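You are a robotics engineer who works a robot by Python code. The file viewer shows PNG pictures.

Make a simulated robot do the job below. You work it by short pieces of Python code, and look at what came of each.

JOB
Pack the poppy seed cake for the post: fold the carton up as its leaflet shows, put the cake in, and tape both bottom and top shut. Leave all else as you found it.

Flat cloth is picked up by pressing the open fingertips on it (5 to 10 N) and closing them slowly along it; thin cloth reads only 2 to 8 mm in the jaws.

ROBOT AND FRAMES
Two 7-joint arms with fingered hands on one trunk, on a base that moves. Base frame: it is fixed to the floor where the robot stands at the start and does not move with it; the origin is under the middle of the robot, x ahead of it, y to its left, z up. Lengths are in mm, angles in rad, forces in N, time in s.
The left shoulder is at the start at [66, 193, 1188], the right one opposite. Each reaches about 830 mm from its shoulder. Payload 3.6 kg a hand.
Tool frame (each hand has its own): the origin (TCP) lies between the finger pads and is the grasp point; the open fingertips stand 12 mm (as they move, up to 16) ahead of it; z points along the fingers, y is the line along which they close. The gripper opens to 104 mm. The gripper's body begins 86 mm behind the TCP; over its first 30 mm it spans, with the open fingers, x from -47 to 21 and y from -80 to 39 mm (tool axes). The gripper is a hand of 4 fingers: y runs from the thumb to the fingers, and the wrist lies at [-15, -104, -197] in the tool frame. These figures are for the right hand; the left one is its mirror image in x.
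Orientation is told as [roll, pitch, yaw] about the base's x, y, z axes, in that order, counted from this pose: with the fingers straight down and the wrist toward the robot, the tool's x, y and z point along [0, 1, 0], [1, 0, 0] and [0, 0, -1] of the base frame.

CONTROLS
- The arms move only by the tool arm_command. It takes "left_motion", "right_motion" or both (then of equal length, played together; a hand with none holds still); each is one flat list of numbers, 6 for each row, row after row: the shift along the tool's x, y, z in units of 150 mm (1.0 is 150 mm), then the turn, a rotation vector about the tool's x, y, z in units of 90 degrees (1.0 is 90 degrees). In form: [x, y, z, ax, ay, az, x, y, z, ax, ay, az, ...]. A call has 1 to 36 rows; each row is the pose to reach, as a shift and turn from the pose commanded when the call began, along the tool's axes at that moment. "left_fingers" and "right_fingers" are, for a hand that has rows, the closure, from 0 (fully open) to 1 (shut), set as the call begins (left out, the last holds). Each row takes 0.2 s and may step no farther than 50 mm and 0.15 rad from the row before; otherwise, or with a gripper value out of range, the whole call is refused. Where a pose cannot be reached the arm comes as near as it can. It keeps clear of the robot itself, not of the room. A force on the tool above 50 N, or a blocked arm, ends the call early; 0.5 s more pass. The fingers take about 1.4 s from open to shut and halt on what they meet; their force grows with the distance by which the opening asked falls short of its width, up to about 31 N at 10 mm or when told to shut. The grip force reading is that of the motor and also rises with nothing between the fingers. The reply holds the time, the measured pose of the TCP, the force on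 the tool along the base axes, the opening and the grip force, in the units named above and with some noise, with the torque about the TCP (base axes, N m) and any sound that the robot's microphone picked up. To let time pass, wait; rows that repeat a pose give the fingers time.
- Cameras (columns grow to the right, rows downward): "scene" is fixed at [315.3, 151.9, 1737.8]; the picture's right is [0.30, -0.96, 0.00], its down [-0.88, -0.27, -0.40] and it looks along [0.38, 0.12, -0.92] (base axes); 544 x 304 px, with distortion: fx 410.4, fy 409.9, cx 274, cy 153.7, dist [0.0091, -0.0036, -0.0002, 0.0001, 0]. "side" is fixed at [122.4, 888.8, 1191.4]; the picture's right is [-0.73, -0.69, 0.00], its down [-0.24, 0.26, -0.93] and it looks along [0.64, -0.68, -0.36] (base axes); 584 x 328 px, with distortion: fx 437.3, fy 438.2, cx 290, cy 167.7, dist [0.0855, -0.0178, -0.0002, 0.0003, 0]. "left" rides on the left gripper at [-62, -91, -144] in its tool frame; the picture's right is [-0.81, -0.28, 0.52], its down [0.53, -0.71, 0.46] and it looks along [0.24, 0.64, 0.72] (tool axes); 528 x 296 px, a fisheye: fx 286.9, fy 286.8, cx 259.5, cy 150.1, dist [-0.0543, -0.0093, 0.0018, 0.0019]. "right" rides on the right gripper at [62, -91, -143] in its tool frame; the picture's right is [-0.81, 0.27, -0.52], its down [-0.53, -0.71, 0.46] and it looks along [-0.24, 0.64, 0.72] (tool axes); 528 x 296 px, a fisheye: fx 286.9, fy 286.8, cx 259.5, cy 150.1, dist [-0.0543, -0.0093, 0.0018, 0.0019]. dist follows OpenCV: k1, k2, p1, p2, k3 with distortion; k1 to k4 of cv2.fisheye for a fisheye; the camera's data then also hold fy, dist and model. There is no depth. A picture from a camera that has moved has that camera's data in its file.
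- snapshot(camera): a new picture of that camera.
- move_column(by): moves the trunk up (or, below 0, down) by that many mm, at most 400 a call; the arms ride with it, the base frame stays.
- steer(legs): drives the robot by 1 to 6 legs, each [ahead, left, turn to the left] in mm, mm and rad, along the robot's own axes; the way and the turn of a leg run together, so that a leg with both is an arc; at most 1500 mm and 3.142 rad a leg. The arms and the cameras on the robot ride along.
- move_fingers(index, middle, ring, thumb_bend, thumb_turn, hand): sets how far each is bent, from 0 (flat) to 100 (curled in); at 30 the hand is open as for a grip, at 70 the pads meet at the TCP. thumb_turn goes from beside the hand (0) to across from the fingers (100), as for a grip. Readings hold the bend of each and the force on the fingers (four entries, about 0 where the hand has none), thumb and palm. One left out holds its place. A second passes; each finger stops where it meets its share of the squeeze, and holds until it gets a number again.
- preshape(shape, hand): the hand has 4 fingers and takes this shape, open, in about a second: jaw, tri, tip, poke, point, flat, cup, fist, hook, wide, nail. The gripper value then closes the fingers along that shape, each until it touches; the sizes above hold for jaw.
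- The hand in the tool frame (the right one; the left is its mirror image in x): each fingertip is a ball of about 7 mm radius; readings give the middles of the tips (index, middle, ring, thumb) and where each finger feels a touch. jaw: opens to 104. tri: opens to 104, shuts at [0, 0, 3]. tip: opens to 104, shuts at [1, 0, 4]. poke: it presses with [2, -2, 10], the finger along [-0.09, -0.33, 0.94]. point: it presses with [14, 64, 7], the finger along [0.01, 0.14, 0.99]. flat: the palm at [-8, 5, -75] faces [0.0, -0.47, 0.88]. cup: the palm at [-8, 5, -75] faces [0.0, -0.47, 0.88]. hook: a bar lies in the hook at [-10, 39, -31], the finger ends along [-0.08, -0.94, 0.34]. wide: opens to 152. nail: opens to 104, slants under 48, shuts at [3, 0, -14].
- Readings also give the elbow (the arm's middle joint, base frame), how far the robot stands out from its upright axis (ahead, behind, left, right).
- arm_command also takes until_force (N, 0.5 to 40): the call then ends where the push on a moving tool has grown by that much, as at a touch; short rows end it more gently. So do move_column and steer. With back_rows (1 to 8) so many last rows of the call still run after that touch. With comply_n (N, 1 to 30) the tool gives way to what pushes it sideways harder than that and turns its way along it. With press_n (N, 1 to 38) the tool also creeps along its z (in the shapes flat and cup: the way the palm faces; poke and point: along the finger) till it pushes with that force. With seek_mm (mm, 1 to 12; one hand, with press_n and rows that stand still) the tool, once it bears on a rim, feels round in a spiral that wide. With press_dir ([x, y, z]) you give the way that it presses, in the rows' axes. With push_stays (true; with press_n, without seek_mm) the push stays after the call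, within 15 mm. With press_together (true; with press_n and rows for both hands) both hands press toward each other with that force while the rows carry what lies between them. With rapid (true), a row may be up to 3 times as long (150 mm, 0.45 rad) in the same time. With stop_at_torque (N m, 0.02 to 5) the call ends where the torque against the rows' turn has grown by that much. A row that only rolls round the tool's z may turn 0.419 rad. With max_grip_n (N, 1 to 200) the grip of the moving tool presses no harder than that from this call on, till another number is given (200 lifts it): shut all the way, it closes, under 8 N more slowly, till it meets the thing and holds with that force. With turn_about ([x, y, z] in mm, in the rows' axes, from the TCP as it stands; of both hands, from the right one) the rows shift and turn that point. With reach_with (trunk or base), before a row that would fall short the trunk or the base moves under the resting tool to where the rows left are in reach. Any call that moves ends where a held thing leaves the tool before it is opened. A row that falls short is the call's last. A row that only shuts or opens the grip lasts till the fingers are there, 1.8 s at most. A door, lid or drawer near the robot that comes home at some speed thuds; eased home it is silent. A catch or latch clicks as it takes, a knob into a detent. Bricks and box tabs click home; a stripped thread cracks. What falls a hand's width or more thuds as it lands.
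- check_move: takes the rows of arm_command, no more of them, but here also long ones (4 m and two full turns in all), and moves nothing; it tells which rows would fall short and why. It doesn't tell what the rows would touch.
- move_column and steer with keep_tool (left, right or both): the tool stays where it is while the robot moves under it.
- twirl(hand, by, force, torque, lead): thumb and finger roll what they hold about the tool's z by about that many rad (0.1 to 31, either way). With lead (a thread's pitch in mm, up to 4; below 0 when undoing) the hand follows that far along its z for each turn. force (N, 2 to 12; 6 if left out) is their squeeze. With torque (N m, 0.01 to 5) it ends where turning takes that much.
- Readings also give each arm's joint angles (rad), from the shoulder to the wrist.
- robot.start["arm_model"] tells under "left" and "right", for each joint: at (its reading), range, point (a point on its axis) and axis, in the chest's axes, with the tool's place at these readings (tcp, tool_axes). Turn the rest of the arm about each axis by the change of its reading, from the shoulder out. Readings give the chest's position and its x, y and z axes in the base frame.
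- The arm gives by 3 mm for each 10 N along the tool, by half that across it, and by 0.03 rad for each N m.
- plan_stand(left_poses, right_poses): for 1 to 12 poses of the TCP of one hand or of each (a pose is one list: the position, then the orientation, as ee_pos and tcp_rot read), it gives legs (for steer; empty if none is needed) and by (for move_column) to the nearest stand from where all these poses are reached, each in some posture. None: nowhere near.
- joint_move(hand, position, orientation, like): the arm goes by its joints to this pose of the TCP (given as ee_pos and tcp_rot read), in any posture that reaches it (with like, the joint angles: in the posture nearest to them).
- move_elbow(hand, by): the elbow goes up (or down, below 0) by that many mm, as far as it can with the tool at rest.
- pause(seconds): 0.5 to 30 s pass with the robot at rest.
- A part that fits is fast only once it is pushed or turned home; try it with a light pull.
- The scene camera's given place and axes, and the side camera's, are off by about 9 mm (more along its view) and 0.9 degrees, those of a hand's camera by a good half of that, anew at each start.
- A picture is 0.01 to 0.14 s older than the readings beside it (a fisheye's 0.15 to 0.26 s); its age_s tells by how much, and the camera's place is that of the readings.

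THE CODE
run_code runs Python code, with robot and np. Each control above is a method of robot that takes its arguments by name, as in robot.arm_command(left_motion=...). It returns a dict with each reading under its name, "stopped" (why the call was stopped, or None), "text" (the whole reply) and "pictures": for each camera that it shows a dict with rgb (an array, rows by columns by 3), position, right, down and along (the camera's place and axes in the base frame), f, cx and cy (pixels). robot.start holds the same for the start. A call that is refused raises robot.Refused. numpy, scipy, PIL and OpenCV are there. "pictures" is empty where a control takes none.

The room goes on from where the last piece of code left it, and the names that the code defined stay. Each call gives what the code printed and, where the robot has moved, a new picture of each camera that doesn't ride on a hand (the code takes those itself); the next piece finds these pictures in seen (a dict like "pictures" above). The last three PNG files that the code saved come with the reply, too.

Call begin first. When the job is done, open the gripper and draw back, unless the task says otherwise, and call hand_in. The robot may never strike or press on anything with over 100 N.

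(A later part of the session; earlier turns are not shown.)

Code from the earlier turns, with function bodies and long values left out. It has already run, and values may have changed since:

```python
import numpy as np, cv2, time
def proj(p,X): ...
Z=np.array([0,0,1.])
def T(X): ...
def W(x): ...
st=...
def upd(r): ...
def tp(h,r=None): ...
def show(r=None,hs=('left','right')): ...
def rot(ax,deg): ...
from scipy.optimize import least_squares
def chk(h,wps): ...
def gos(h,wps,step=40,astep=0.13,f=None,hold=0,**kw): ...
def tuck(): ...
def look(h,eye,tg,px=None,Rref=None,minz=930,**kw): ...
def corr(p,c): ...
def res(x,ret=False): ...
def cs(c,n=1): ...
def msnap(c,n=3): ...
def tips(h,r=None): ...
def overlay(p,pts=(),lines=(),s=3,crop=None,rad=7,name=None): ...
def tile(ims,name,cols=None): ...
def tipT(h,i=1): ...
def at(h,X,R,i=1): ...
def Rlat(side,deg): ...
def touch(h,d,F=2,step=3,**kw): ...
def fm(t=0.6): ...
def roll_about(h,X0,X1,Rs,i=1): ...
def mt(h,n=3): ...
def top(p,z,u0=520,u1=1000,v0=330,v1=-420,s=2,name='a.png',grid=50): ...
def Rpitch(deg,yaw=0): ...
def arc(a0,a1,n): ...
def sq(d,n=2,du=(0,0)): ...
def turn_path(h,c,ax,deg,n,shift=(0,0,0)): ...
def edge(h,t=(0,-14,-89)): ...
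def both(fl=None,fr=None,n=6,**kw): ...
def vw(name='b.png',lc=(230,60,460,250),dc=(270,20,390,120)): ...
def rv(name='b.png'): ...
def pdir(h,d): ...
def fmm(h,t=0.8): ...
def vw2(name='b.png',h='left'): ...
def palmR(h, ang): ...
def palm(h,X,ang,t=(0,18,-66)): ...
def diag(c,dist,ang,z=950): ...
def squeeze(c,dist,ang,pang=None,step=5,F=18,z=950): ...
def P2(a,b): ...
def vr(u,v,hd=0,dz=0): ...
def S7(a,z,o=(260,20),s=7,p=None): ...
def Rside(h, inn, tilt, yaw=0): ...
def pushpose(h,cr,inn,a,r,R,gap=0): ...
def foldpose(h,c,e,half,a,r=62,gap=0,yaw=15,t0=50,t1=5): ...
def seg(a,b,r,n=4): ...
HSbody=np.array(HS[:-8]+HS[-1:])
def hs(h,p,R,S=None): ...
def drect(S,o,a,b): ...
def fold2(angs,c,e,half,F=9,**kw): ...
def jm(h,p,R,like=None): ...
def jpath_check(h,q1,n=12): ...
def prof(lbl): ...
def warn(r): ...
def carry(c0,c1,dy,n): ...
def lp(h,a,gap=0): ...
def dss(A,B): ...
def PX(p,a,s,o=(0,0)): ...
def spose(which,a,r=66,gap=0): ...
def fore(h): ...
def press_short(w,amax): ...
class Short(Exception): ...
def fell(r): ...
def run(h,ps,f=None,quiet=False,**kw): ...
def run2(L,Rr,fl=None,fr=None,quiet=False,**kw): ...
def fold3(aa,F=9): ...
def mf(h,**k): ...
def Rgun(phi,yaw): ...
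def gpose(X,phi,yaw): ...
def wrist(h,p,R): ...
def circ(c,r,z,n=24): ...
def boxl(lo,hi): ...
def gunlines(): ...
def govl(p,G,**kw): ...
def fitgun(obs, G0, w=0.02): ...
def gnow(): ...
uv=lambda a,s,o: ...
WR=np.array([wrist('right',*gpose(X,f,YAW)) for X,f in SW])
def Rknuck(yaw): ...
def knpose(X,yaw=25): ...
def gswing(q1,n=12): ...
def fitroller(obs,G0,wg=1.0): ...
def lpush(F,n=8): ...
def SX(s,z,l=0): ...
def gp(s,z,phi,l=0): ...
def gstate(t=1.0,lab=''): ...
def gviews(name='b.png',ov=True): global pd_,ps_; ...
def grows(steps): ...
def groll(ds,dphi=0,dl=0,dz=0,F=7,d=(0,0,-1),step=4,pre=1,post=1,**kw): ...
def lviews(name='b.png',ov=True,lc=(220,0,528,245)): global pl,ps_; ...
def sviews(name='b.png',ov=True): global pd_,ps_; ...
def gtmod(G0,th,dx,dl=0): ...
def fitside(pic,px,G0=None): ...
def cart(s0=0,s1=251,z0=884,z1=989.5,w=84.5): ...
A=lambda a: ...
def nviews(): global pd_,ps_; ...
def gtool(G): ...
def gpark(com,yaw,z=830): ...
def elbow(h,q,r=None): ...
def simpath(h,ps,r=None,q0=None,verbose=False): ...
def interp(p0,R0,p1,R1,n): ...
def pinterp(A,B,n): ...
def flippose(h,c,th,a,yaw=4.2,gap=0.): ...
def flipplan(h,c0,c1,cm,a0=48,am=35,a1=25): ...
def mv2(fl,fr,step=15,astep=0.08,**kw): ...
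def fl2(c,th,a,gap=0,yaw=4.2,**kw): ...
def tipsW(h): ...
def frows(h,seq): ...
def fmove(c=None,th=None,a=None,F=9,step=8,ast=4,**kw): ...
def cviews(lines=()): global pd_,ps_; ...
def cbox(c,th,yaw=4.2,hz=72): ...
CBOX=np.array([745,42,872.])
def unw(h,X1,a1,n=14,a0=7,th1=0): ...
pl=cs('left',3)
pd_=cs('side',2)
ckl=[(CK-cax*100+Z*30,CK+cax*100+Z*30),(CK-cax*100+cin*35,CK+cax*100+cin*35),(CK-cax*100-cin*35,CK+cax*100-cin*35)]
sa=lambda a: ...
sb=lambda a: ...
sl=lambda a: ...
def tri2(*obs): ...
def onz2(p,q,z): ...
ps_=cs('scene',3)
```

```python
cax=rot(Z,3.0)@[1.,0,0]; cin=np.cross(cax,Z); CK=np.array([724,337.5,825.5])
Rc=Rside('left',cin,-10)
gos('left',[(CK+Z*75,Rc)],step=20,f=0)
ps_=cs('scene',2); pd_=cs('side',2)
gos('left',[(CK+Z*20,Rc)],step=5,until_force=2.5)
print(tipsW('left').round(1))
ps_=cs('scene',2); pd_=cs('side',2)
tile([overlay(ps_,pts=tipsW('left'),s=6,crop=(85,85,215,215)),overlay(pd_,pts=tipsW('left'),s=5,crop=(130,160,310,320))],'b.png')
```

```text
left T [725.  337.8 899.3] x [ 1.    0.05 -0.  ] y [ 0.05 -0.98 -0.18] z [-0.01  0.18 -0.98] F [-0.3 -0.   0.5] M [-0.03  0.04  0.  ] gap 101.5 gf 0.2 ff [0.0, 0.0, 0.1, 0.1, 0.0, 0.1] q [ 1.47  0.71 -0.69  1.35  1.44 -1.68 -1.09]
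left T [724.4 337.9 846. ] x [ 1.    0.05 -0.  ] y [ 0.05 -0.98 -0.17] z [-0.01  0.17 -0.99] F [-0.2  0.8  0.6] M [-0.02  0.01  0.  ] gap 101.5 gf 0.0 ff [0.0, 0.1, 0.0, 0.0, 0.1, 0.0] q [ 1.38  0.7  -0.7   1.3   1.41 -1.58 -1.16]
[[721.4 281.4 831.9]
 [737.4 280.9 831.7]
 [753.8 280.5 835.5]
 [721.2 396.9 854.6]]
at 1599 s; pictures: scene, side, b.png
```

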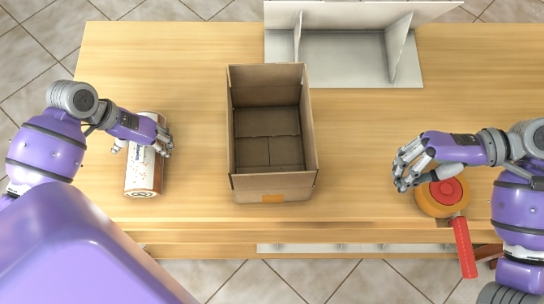

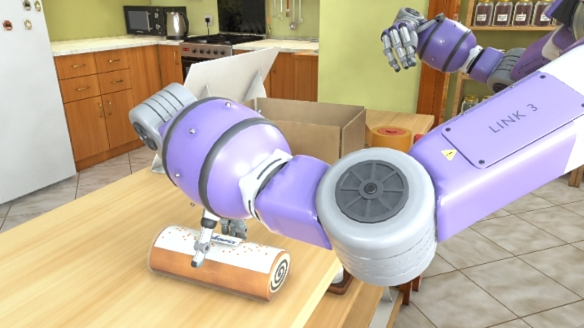

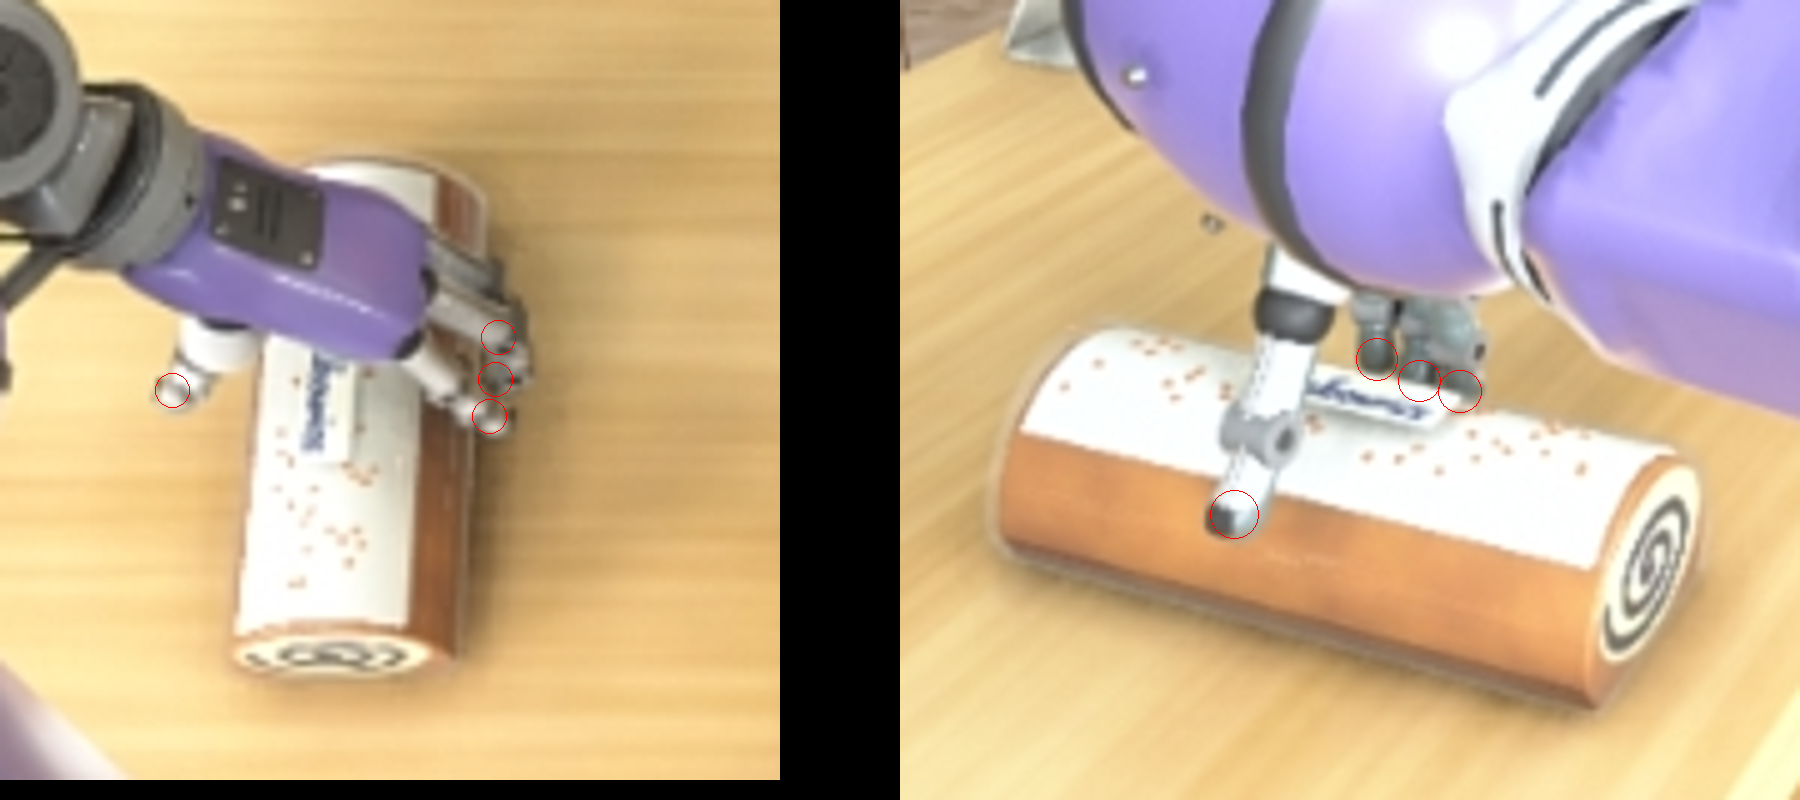

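```python
CK=np.array([724,335,825.])
gos('left',[(CK,Rc)],step=3,until_force=2.5)
r=upd(robot.arm_command(left_motion=[0.]*6*10,left_fingers=1,max_grip_n=14)); warn(r)
upd(robot.pause(seconds=0.6)); show(st.r,('left',)); print(tipsW('left').round(1))
P,R=tp('left')
run('left',[(P+Z*k,R) for k in (2,4,7,10,14)]); print(fmm('left'))
ps_=cs('scene',2); pd_=cs('side',2)
tile([overlay(ps_,s=6,crop=(85,85,215,215)),overlay(pd_,s=5,crop=(130,160,310,320))],'b.png')
```

```text
left T [724.8 333.9 825.8] x [1.   0.05 0.  ] y [ 0.05 -0.98 -0.17] z [-0.01  0.17 -0.99] F [-0.1  0.3  0.3] M [ 0.03  0.03 -0.03] gap 101.5 gf 0.1 ff [0.0, 0.1, 0.0, 0.0, 0.0, 0.1] q [ 1.35  0.68 -0.7   1.29  1.39 -1.54 -1.18]
left T [724.8 333.7 826.3] x [1.   0.05 0.  ] y [ 0.05 -0.98 -0.17] z [-0.01  0.17 -0.99] F [-0.8 -2.2  0.3] M [-0.05 -0.03 -0.05] gap 83.5 gf 14.1 ff [6.5, 3.5, 1.9, 0.0, 10.0, 0.1] q [ 1.35  0.68 -0.7   1.29  1.39 -1.54 -1.18]
  > left_touch: [[-6.5, 37.7, 5.2], [11.1, 37.4, 6.2], [27.4, 36.1, 2.0], [0.3, -43.5, 4.1]]
[[721.3 292.6 814.5]
 [737.4 293.2 814.7]
 [754.7 295.  818.9]
 [722.1 382.1 829.8]]
left T [724.1 333.4 840.5] x [1.   0.06 0.  ] y [ 0.06 -0.98 -0.17] z [-0.01  0.17 -0.99] F [ 0.8 -1.  -0.6] M [-0.03  0.01 -0.02] gap 75.5 gf 9.5 ff [5.4, 1.4, 0.7, 0.0, 6.9, 0.1] q [ 1.37  0.69 -0.7   1.31  1.4  -1.56 -1.15]
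  > left_touch: [[-6.3, 33.1, 6.1], [10.9, 33.3, 6.4], [26.9, 31.8, 4.1], [-0.1, -39.7, 7.1]]
(array([ 0.9, -1.5,  1.1]), array([-0.01, -0.04, -0.01]), [2.5, 1.5, 0.4, 0.0, 2.1, 0.0])
at 1607 s; pictures: scene, side, b.png
```

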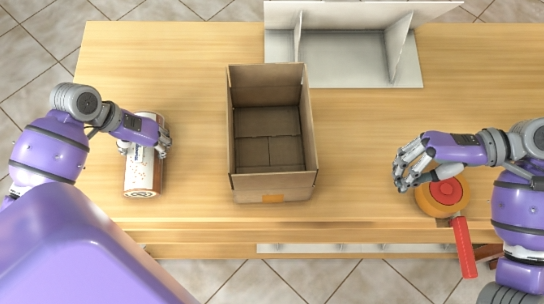

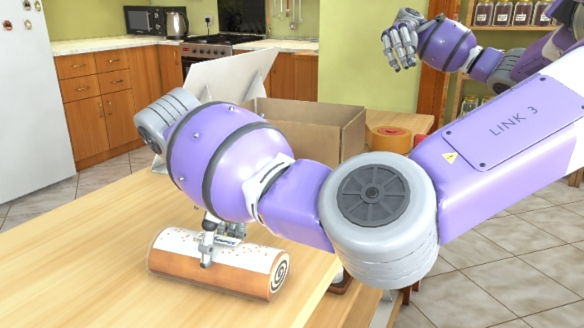

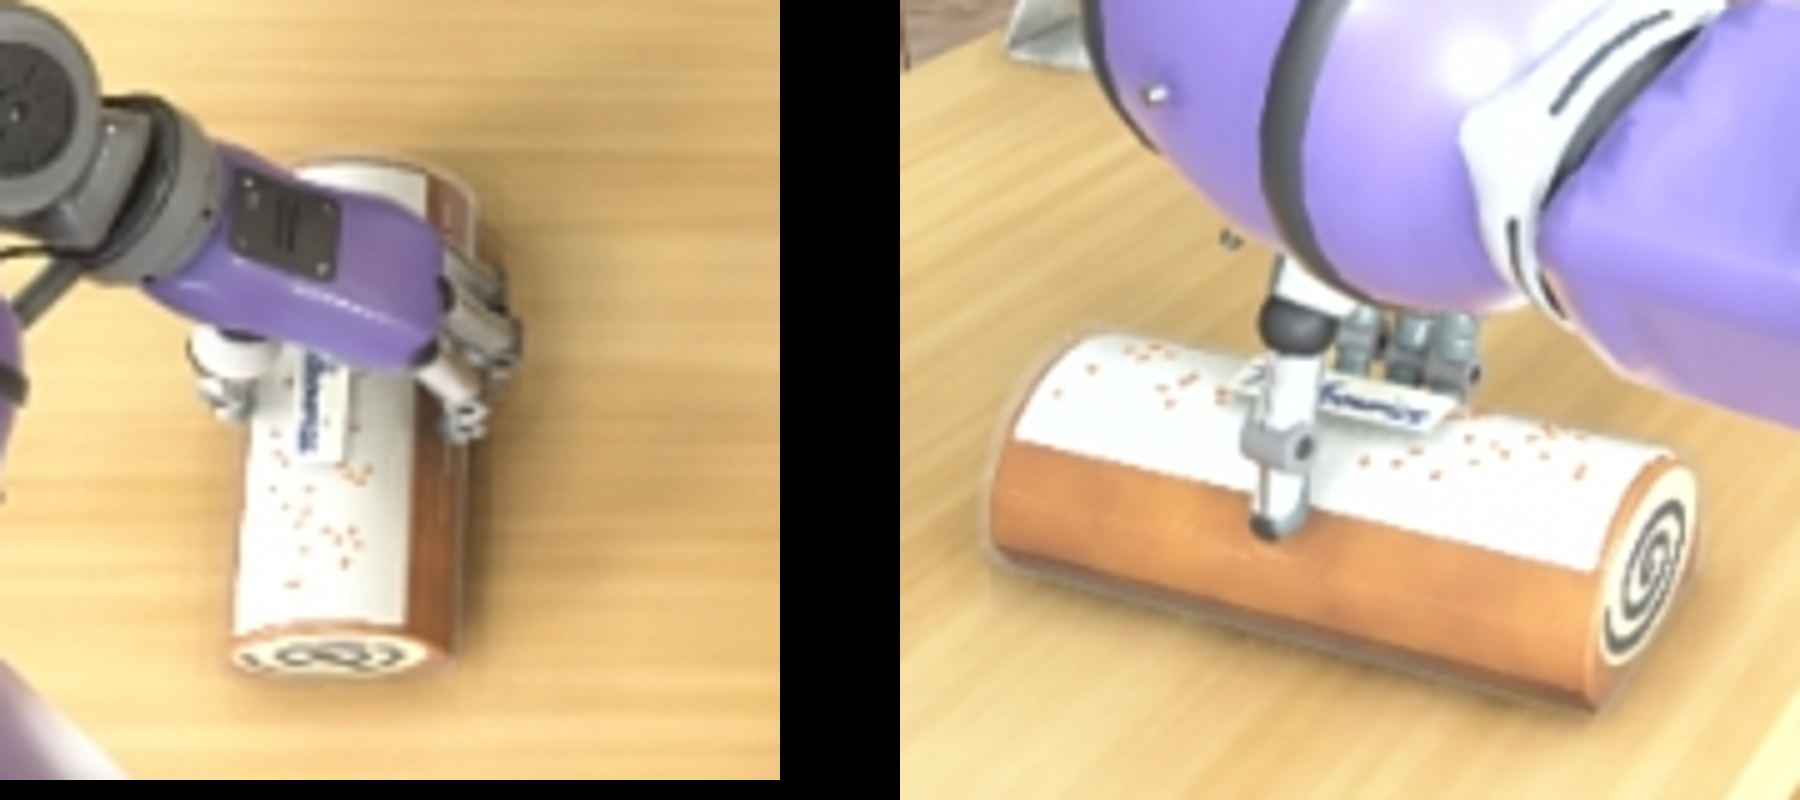

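```python
r=upd(robot.arm_command(left_motion=[0.]*6*5,left_fingers=0,max_grip_n=200)); warn(r)
cax=rot(Z,3.5)@[1.,0,0]; cin=np.cross(cax,Z)
Rc0=Rside('left',cin,0); CK=np.array([724,337.,815.5])
gos('left',[(CK+Z*14,Rc0)],step=5,astep=0.04,until_force=3)
gos('left',[(CK,Rc0)],step=2,until_force=2.5)
print(tipsW('left').round(1))
r=upd(robot.arm_command(left_motion=[0.]*6*10,left_fingers=1,max_grip_n=18)); warn(r)
upd(robot.pause(seconds=0.6)); show(st.r,('left',)); print(tipsW('left').round(1))
```

```text
left T [723.4 336.8 830.1] x [1.   0.06 0.  ] y [ 0.06 -1.   -0.01] z [ 0.    0.01 -1.  ] F [-0.4 -0.5  0.2] M [ 0.01 -0.   -0.01] gap 95.6 gf 0.2 ff [0.1, 0.0, 0.0, 0.0, 0.1, 0.0] q [ 1.31  0.7  -0.61  1.22  1.52 -1.53 -1.28]
left T [725.4 336.8 816.7] x [1.   0.06 0.  ] y [ 0.06 -1.    0.  ] z [ 0.  0. -1.] F [-0.4  0.   0.1] M [ 0.01 -0.    0.01] gap 95.6 gf 0.1 ff [0.0, 0.0, 0.1, 0.0, 0.0, 0.0] q [ 1.3   0.7  -0.64  1.19  1.54 -1.49 -1.32]
[[722.5 279.4 813.4]
 [739.9 280.1 814.1]
 [757.6 279.9 817.2]
 [721.4 395.5 815.8]]
left T [725.4 336.8 817. ] x [ 1.    0.06 -0.  ] y [ 0.06 -1.   -0.  ] z [-0.  0. -1.] F [-0.4  2.4  0. ] M [ 0.1   0.02 -0.01] gap 85.5 gf 17.7 ff [4.3, 7.2, 2.9, 0.0, 16.1, 0.0] q [ 1.31  0.7  -0.64  1.19  1.53 -1.5  -1.32]
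  > left_touch: [[-6.5, 41.2, 1.4], [11.3, 40.5, 3.7], [28.2, 40.7, 1.3], [-0.5, -43.1, 4.0]]
[[723.3 289.  811.2]
 [739.4 291.6 812.6]
 [756.  294.1 817.2]
 [721.6 385.1 813.2]]
at 1621 s; pictures: scene, side
```

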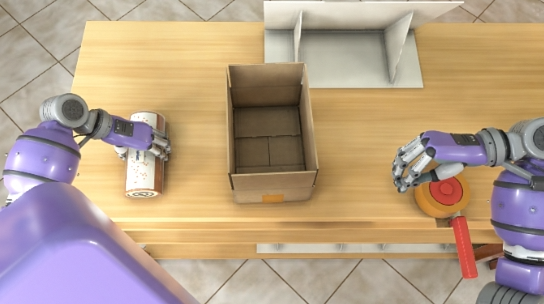

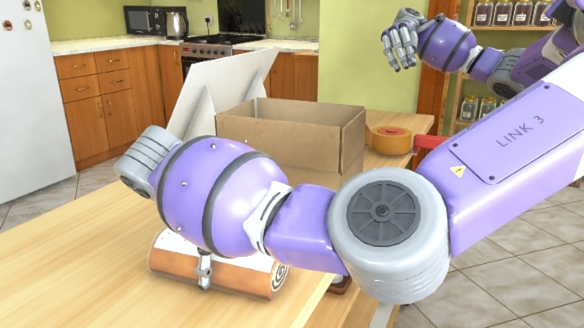

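```python
def lstate(t=0.6,lab=''):
    r=upd(robot.pause(seconds=t)); print(lab,tp('left')[0].round(1),'F',T(r['left_mean force']).round(1),'M',T(r['left_moment']).round(2),'gap',r['left_finger_gap'],'gf',r['left_gripper_force'],r['left_finger forces']); warn(r)
def lrel(d,n=None,h='left',**kw):
    d=np.array(d,float); n=n or int(max(1,np.ceil(np.linalg.norm(d)/2))); R=tp(h)[1]
    rows=[]
    for k in range(1,n+1): rows+=list(R.T@d*k/n/150)+[0,0,0]
    r=upd(robot.arm_command(**{h+'_motion':[float(x) for x in rows]},**kw)); warn(r); return r
for k in range(4):
    lrel((0,0,3)); lstate()
    if st.r['left_finger_gap']<83: break
pd_=cs('side',2); overlay(pd_,s=6,crop=(130,190,310,320),name='a.png');None
```

```text
[725.  338.7 816.3] F [ 0.4 -0.1 -4.4] M [ 0.01  0.03 -0.03] gap 85.6 gf 17.7 [4.1, 7.6, 3.3, 0.0, 14.8, 0.1]
 [726.  338.  818.7] F [ 0.1  0.1 -6. ] M [-0.02 -0.    0.01] gap 85.7 gf 17.8 [3.7, 7.6, 3.3, 0.0, 14.8, 0.1]
 [725.2 338.7 822.7] F [ 0.1 -0.  -6.1] M [-0.   -0.01  0.02] gap 85.7 gf 17.8 [3.7, 7.4, 3.6, 0.0, 14.7, 0.1]
 [724.  337.7 826.3] F [ 0.2 -0.4 -6. ] M [-0.04  0.03  0.  ] gap 85.7 gf 18.0 [3.8, 7.4, 3.6, 0.0, 14.6, 0.1]
at 1626 s; pictures: scene, side, a.png
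```

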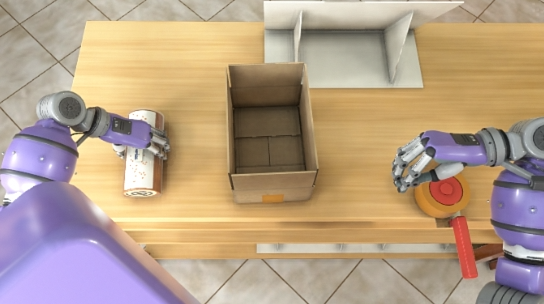

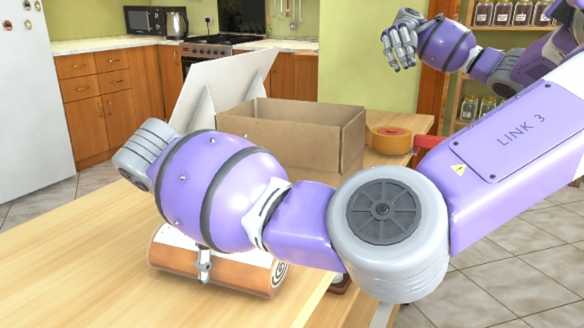

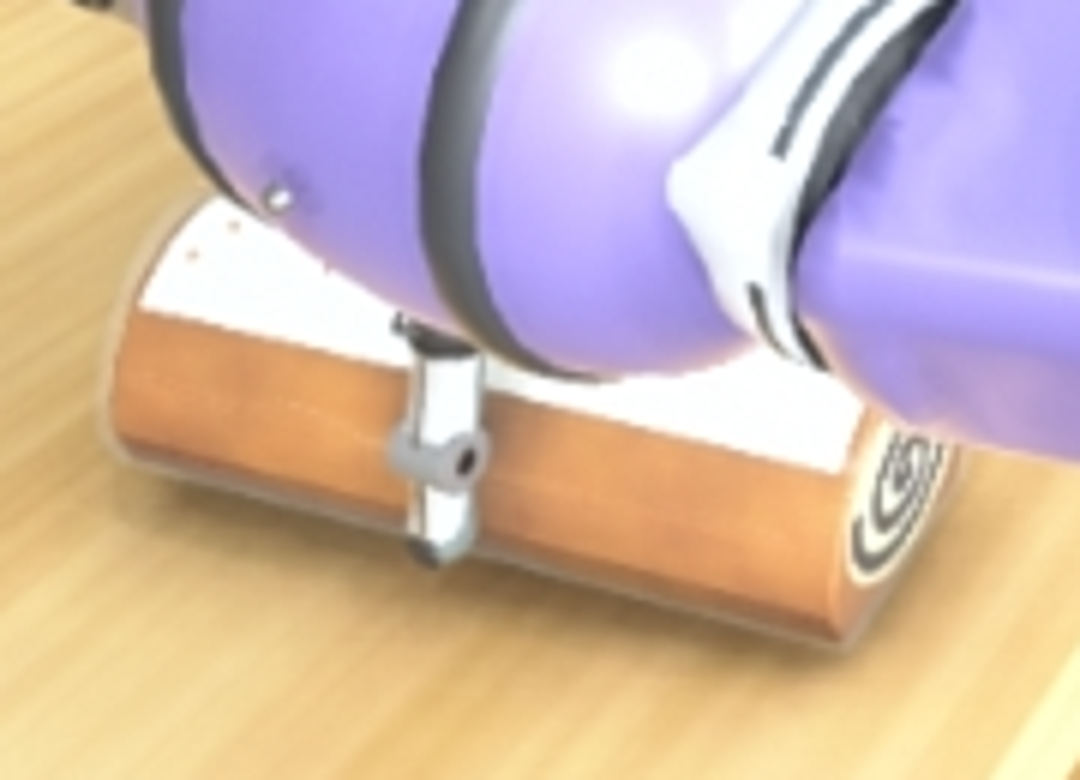

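```python
r=upd(robot.arm_command(left_motion=[0.]*6*4,left_fingers=1,max_grip_n=23)); warn(r); lstate()
P,R=tp('left'); cax=rot(Z,3.7)@[1.,0,0]; cin=np.cross(cax,Z); Rc=Rside('left',cin,-11.5)
gos('left',[(P+Z*14,Rc)],step=2,astep=0.02); lstate(1.5)
CT=np.array([745,40,0.])
print(chk('left',[(np.array([724,338,1030.]),Rc),(CT+Z*1030,Rc),(CT+Z*828,Rc)]))
o=simpath('left',[(np.array([724,338,1030.]),Rc),(np.array([735,190,1030.]),Rc),(CT+Z*1030,Rc),(CT+Z*930,Rc),(CT+Z*828,Rc)],verbose=True)
```

```text
[724.1 337.7 826.3] F [-0.4  0.2 -5.5] M [-0.   -0.01  0.  ] gap 86.5 gf 22.7 [8.7, 8.1, 3.0, 0.0, 19.8, 0.0]
left T [727.3 337.5 841.9] x [1.   0.06 0.01] y [ 0.06 -0.98 -0.2 ] z [-0.01  0.2  -0.98] F [-0.2  0.5 -6. ] M [-0.   -0.01  0.01] gap 85.8 gf 23.1 ff [8.8, 8.4, 3.2, 0.1, 19.3, 0.0] q [ 1.38  0.7  -0.72  1.31  1.39 -1.56 -1.14]
  > left_touch: [[-6.5, 37.7, -7.7], [10.1, 40.4, 5.3], [26.8, 39.7, 1.0], [1.7, -42.9, 4.2]]
 [727.  337.4 841.6] F [-0.  -0.3 -6. ] M [-0.04  0.02  0.01] gap 85.8 gf 23.3 [8.9, 8.3, 3.3, 0.0, 19.3, 0.0]
['every row is in reach']
0.0 [ 1.73  0.7  -0.67  1.36  1.52 -1.9  -0.92] [ 494.  475. 1100.]
0.0 [ 1.79  0.42 -0.78  1.36  1.44 -1.8  -0.67] [ 538.  396. 1101.]
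0.0 [ 1.96  0.1  -1.04  1.09  1.46 -1.6  -0.57] [ 563.  294. 1142.]
0.0 [ 1.79  0.13 -1.11  1.13  1.38 -1.45 -0.62] [ 554.  304. 1087.]
0.0 [ 1.64  0.11 -1.17  1.03  1.31 -1.29 -0.73] [ 540.  296. 1042.]
at 1631 s; pictures: scene, side
```

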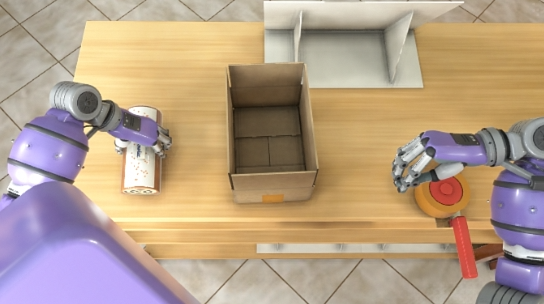

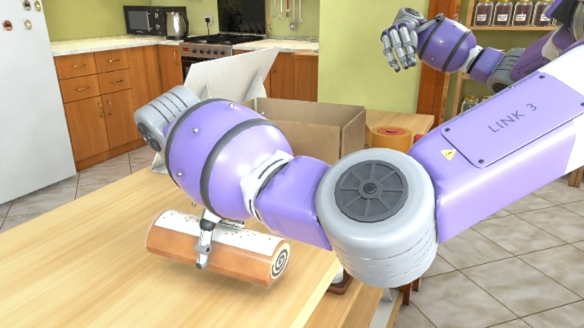

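```python
gos('left',[(np.array([726,336,1028.]),Rc)],step=9); lstate()
gos('left',[(CT+Z*1028,Rc)],step=11); lstate()
r=upd(robot.move_elbow(hand='left',by=110)); warn(r); print(T(r['left_elbow']),r['left_joint angles']); lstate()
cviews(cbox(CBOX,180))
```

```text
left T [ 724.8  334.4 1028.2] x [ 1.    0.06 -0.  ] y [ 0.06 -0.98 -0.2 ] z [-0.02  0.2  -0.98] F [-0.8 -0.2 -5.8] M [-0.01  0.01  0.  ] gap 84.4 gf 23.2 ff [6.5, 9.5, 3.6, 0.0, 18.6, 0.0] q [ 1.79  0.73 -0.79  1.34  1.6  -1.83 -0.93]
  > left_touch: [[-5.2, 40.7, -1.2], [9.8, 40.6, 5.3], [27.9, 41.1, 2.1], [0.5, -42.1, 3.9]]
 [ 724.9  334.3 1028.1] F [ 0.   0.2 -6.1] M [-0.01  0.03  0.01] gap 84.2 gf 23.0 [6.8, 9.8, 3.5, 0.0, 18.6, 0.1]
left T [ 744.7   41.5 1026.8] x [ 1.    0.06 -0.  ] y [ 0.06 -0.98 -0.21] z [-0.02  0.2  -0.98] F [-0.3  0.2 -6.1] M [0.   0.01 0.  ] gap 84.4 gf 22.3 ff [6.7, 9.4, 3.9, 0.0, 18.8, 0.0] q [ 1.93  0.08 -0.98  1.08  1.41 -1.64 -0.59]
  > left_touch: [[-5.1, 41.2, 0.3], [10.8, 41.0, 5.2], [28.4, 41.0, 1.2], [0.1, -42.4, 4.0]]
 [ 744.3   40.3 1026.8] F [ 0.   0.3 -5.8] M [ 0.02  0.02 -0.05] gap 84.4 gf 23.5 [6.5, 9.5, 3.9, 0.0, 18.7, 0.1]
[ 550.252  307.975 1244.2  ] [2.367, 0.155, -1.843, 1.08, 2.215, -1.169, -0.698]
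 [ 744.7   41.9 1027.1] F [-0.2 -0.4 -6.1] M [-0.    0.03 -0.01] gap 83.3 gf 22.9 [6.6, 9.4, 3.6, 0.0, 18.1, 0.0]
at 1645 s; pictures: scene, side, b.png
```

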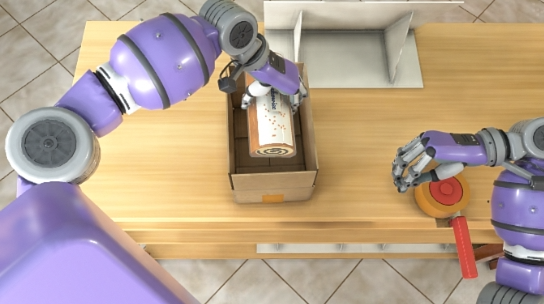

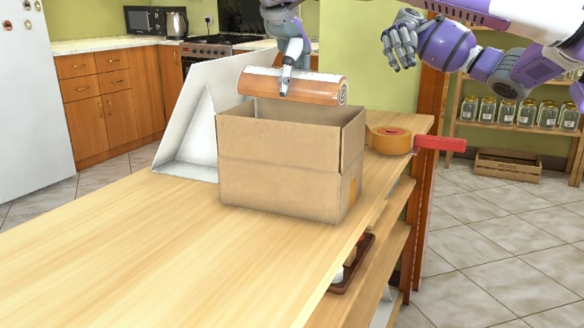

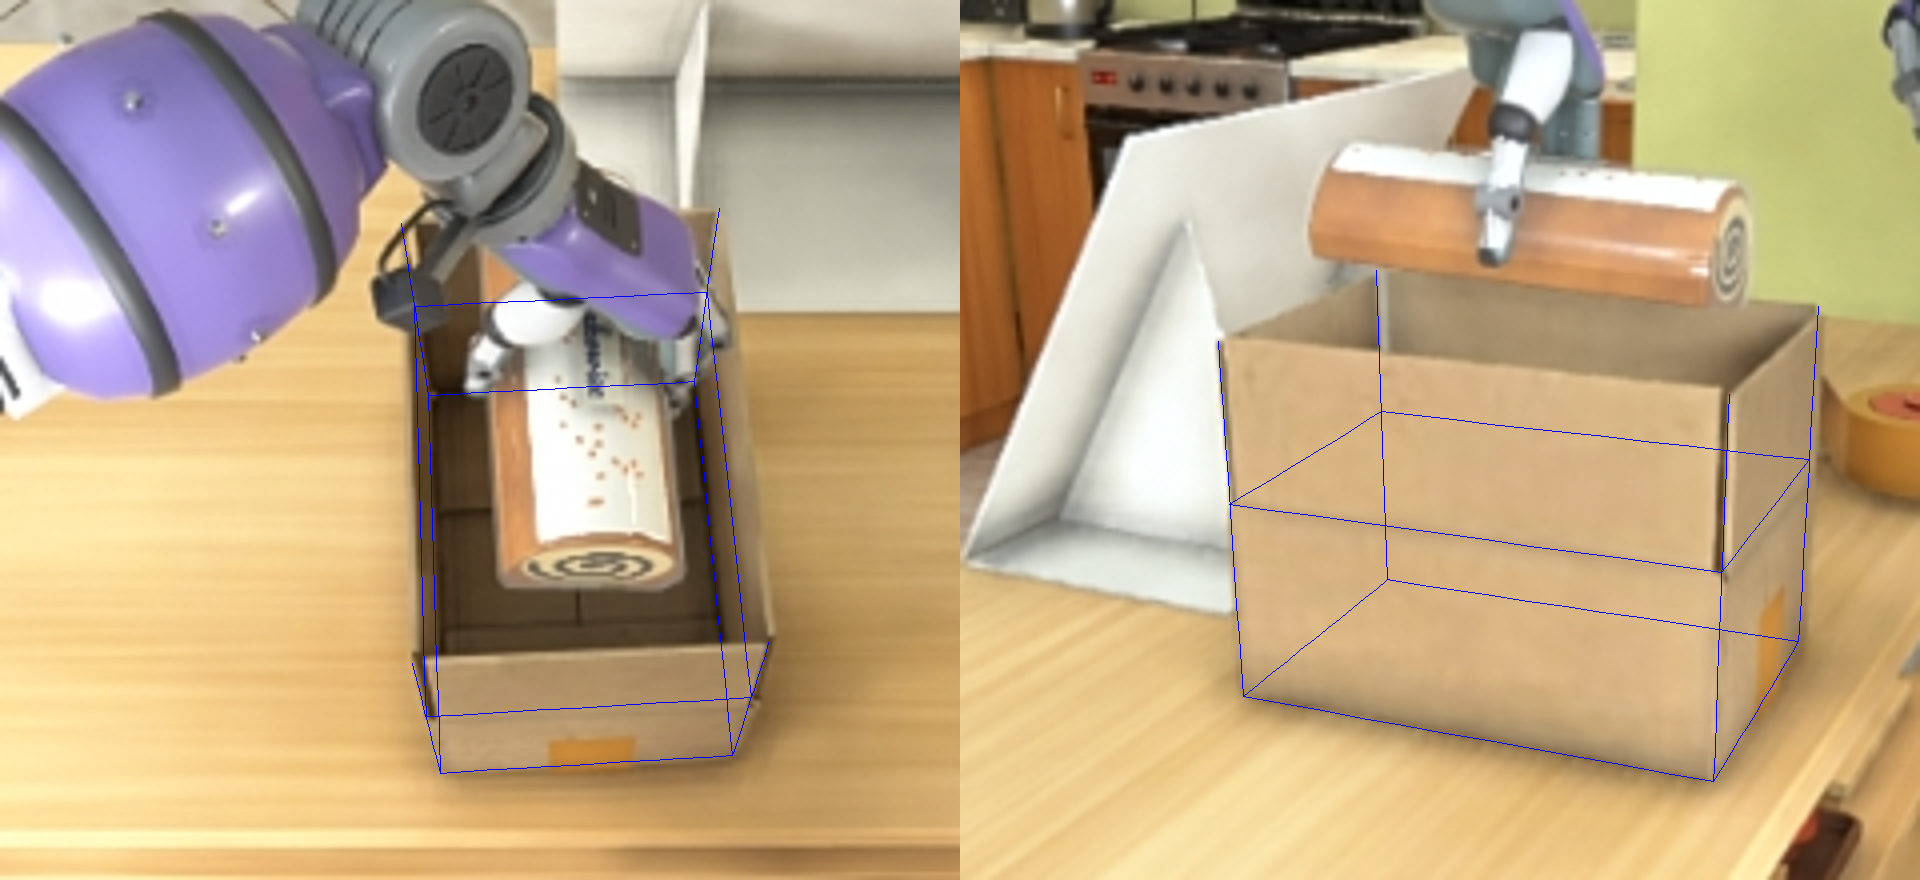

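```python
r=gos('left',[(CT+Z*862,Rc)],step=8,until_force=2.5); lstate()
print(T(st.r['left_elbow']))
cviews(cbox(CBOX,180))
```

```text
left T [744.2  40.1 861.9] x [ 1.    0.06 -0.  ] y [ 0.06 -0.98 -0.2 ] z [-0.02  0.2  -0.98] F [-0.1  0.  -5.5] M [0.   0.01 0.01] gap 83.1 gf 23.1 ff [6.7, 9.5, 3.2, 0.0, 18.3, 0.0] q [ 2.11  0.14 -1.94  1.08  2.1  -0.92 -0.75]
  > left_touch: [[-5.5, 42.4, -0.6], [10.4, 41.5, 4.2], [27.9, 41.2, 1.7], [0.6, -41.6, 4.0]]
 [744.3  39.9 862.1] F [ 0.1 -0.1 -5.9] M [0.03 0.01 0.03] gap 83.1 gf 23.2 [6.5, 9.7, 3.8, 0.0, 18.5, 0.0]
[ 559.584  303.626 1156.2  ]
at 1653 s; pictures: scene, side, b.png
```

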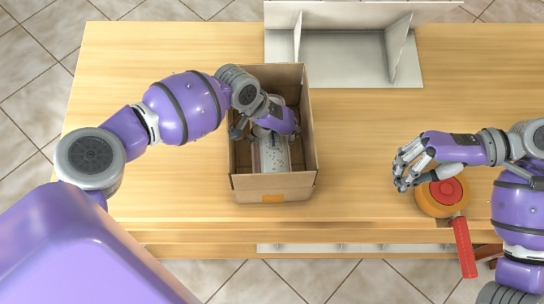

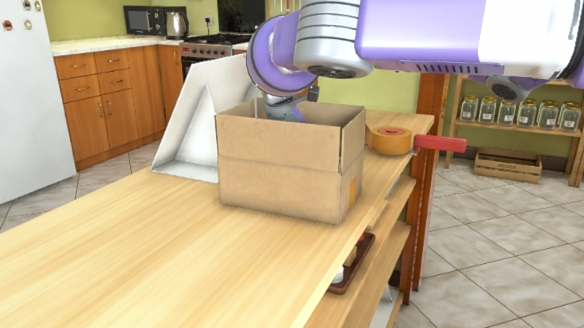

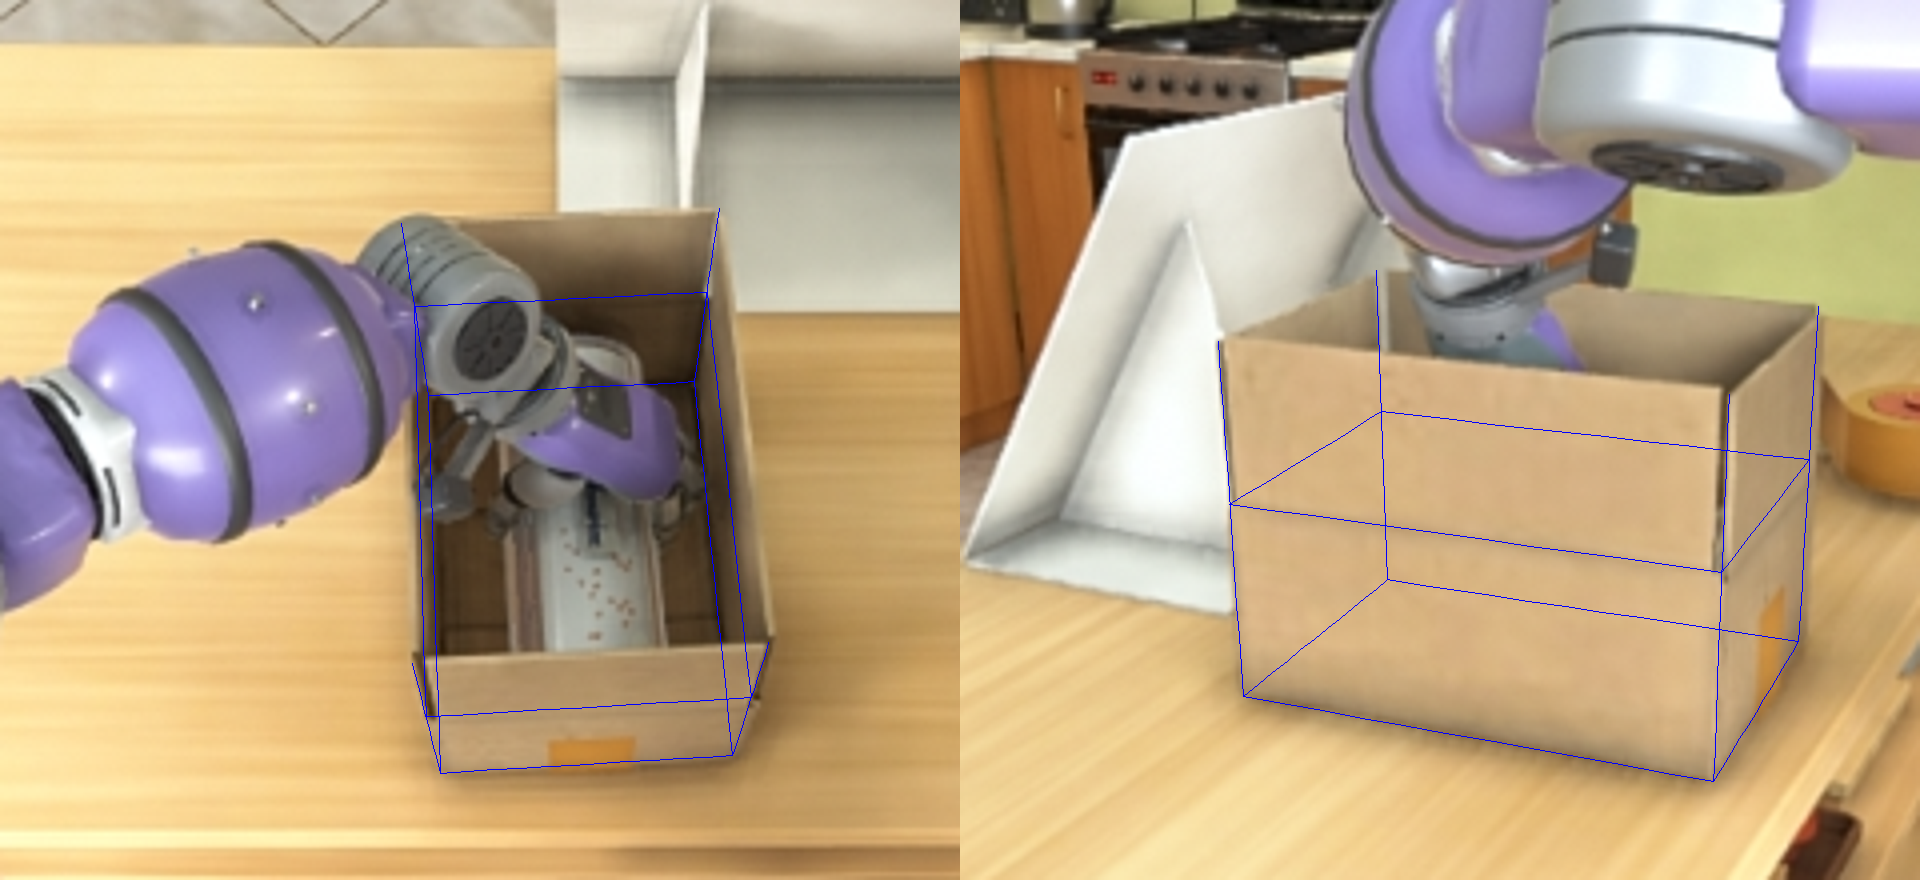

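```python
Rc=Rside('left',cin,-8.5)
gos('left',[(np.array([745,37,842.]),Rc)],step=4,astep=0.02,until_force=2); lstate()
for k in range(12):
    lrel((0,0,-2.5),n=1); lstate(0.5)
    if T(st.r['left_mean force'])[2]>-2.2: break
cviews(cbox(CBOX,180))
```

```text
left T [746.5  37.9 841.2] x [1.   0.07 0.01] y [ 0.07 -0.99 -0.15] z [-0.    0.15 -0.99] F [ 0.3  0.5 -5.1] M [0.01 0.02 0.  ] gap 83.1 gf 23.0 ff [6.1, 9.9, 3.8, 0.1, 18.7, 0.0] q [ 2.05  0.16 -1.92  1.08  2.08 -0.86 -0.78]
  > left_touch: [[-6.2, 41.9, -0.2], [10.7, 40.8, 5.0], [27.4, 42.0, 0.4], [0.9, -42.7, 3.9]]
 [746.2  37.8 841.2] F [-0.1  0.4 -5.6] M [ 0.    0.01 -0.03] gap 83.1 gf 22.7 [6.2, 9.7, 3.8, 0.0, 18.7, 0.0]
 [745.   35.8 840. ] F [ 0.1 -0.3 -5.8] M [-0.    0.03  0.02] gap 83.1 gf 23.3 [6.0, 9.8, 3.9, 0.1, 18.8, 0.0]
 [745.5  36.  836.9] F [ 0.1 -0.3 -5.8] M [-0.02  0.03 -0.01] gap 83.5 gf 22.9 [6.1, 9.9, 3.5, 0.0, 18.4, 0.1]
 [746.   35.7 835.4] F [ 0.2 -0.3 -5.6] M [0.02 0.02 0.  ] gap 83.5 gf 23.1 [6.2, 9.9, 3.3, 0.1, 18.4, 0.0]
 [745.6  36.6 831.8] F [ 0.2  0.4 -5.2] M [-0.04  0.04  0.  ] gap 82.8 gf 22.9 [6.3, 9.7, 3.2, 0.0, 18.3, 0.0]
 [745.3  36.2 830.7] F [ 0.7  0.1 -3.5] M [-0.08  0.05  0.02] gap 82.8 gf 22.6 [6.6, 9.8, 3.1, 0.1, 18.3, 0.0]
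 [745.6  36.3 829.7] F [0.2 0.6 2.2] M [-0.26  0.03 -0.01] gap 82.3 gf 22.7 [6.0, 10.1, 2.7, 0.1, 19.0, 0.1]
at 1661 s; pictures: scene, side, b.png
```

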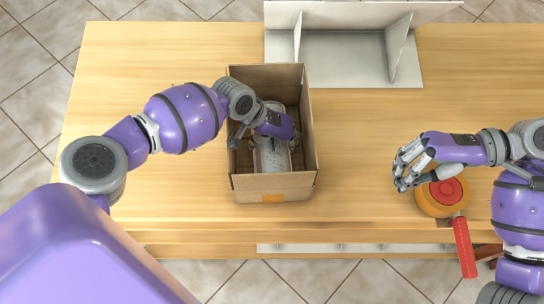

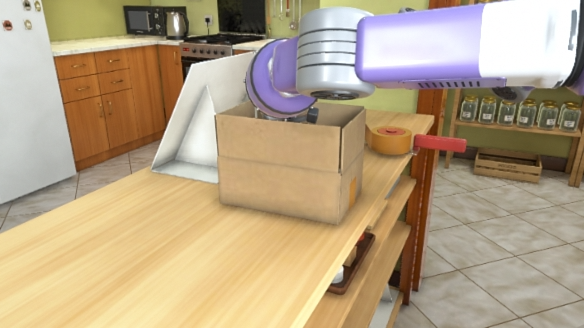

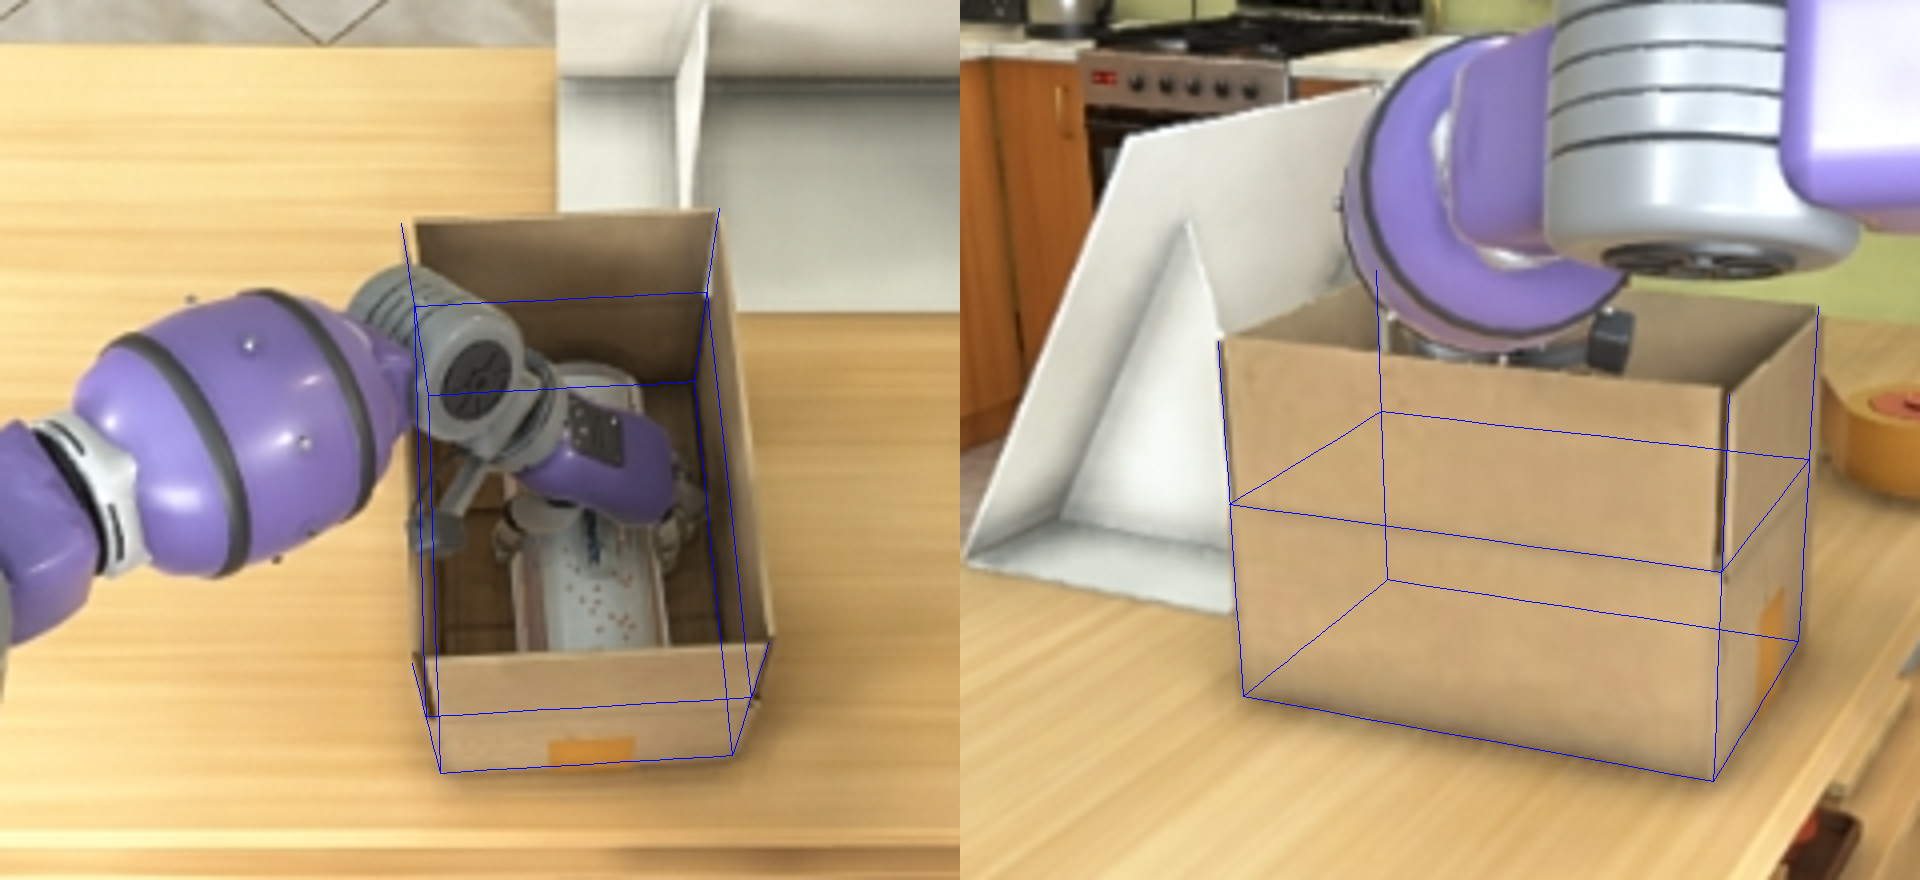

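```python
lrel((0,0,0.8),n=1)
for g_ in (12,6,2.5):
    r=upd(robot.arm_command(left_motion=[0.]*6*4,left_fingers=1,max_grip_n=g_)); warn(r); lstate(0.5,str(g_))
r=upd(robot.arm_command(left_motion=[0.]*6*5,left_fingers=0.08,max_grip_n=200)); warn(r); lstate(0.5,'open')
P,R=tp('left')
gos('left',[(P+Z*45,R)],step=5,until_force=4); lstate()
gos('left',[(P+Z*200+[0,3,0],R)],step=15,until_force=4)
cviews(cbox(CBOX,180))
```

```text
12 [745.5  36.3 829.7] F [-0.4 -0.4 -0.1] M [-0.19  0.01 -0.07] gap 84.7 gf 11.9 [0.6, 6.3, 2.0, 0.1, 8.2, 0.0]
6 [745.7  36.5 830. ] F [0.2 0.1 0.8] M [-0.14 -0.04 -0.02] gap 83.1 gf 6.6 [0.1, 3.7, 0.5, 0.1, 3.9, 0.0]
2.5 [745.6  36.2 830.1] F [ 0.8 -0.5  1.2] M [-0.03 -0.02 -0.01] gap 86.1 gf 3.3 [0.1, 2.2, 0.5, 0.0, 1.8, 0.1]
open [745.5  36.1 829.7] F [-0.1  0.1  0.1] M [0.01 0.01 0.  ] gap 96.4 gf 0.0 [0.1, 0.1, 0.0, 0.0, 0.0, 0.1]
left T [746.4  35.  871.3] x [1.   0.07 0.01] y [ 0.07 -0.99 -0.15] z [-0.    0.15 -0.99] F [ 0.5  0.3 -0.6] M [ 0.01 -0.01  0.  ] gap 96.4 gf 0.0 ff [0.1, 0.0, 0.0, 0.0, 0.0, 0.0] q [ 2.09  0.18 -1.88  1.12  2.06 -0.9  -0.74]
 [746.7  35.1 871.4] F [0.1 0.1 0.2] M [ 0.01  0.02 -0.01] gap 96.4 gf 0.2 [0.0, 0.0, 0.0, 0.1, 0.0, 0.0]
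left T [ 744.9   41.2 1030.9] x [ 1.    0.07 -0.  ] y [ 0.07 -0.99 -0.15] z [-0.01  0.15 -0.99] F [ 0.4 -0.1  0. ] M [-0.03  0.02  0.01] gap 96.4 gf 0.0 ff [0.0, 0.0, 0.1, 0.0, 0.0, 0.1] q [ 2.34  0.2  -1.77  1.11  2.17 -1.16 -0.68]
at 1680 s; pictures: scene, side, b.png
```

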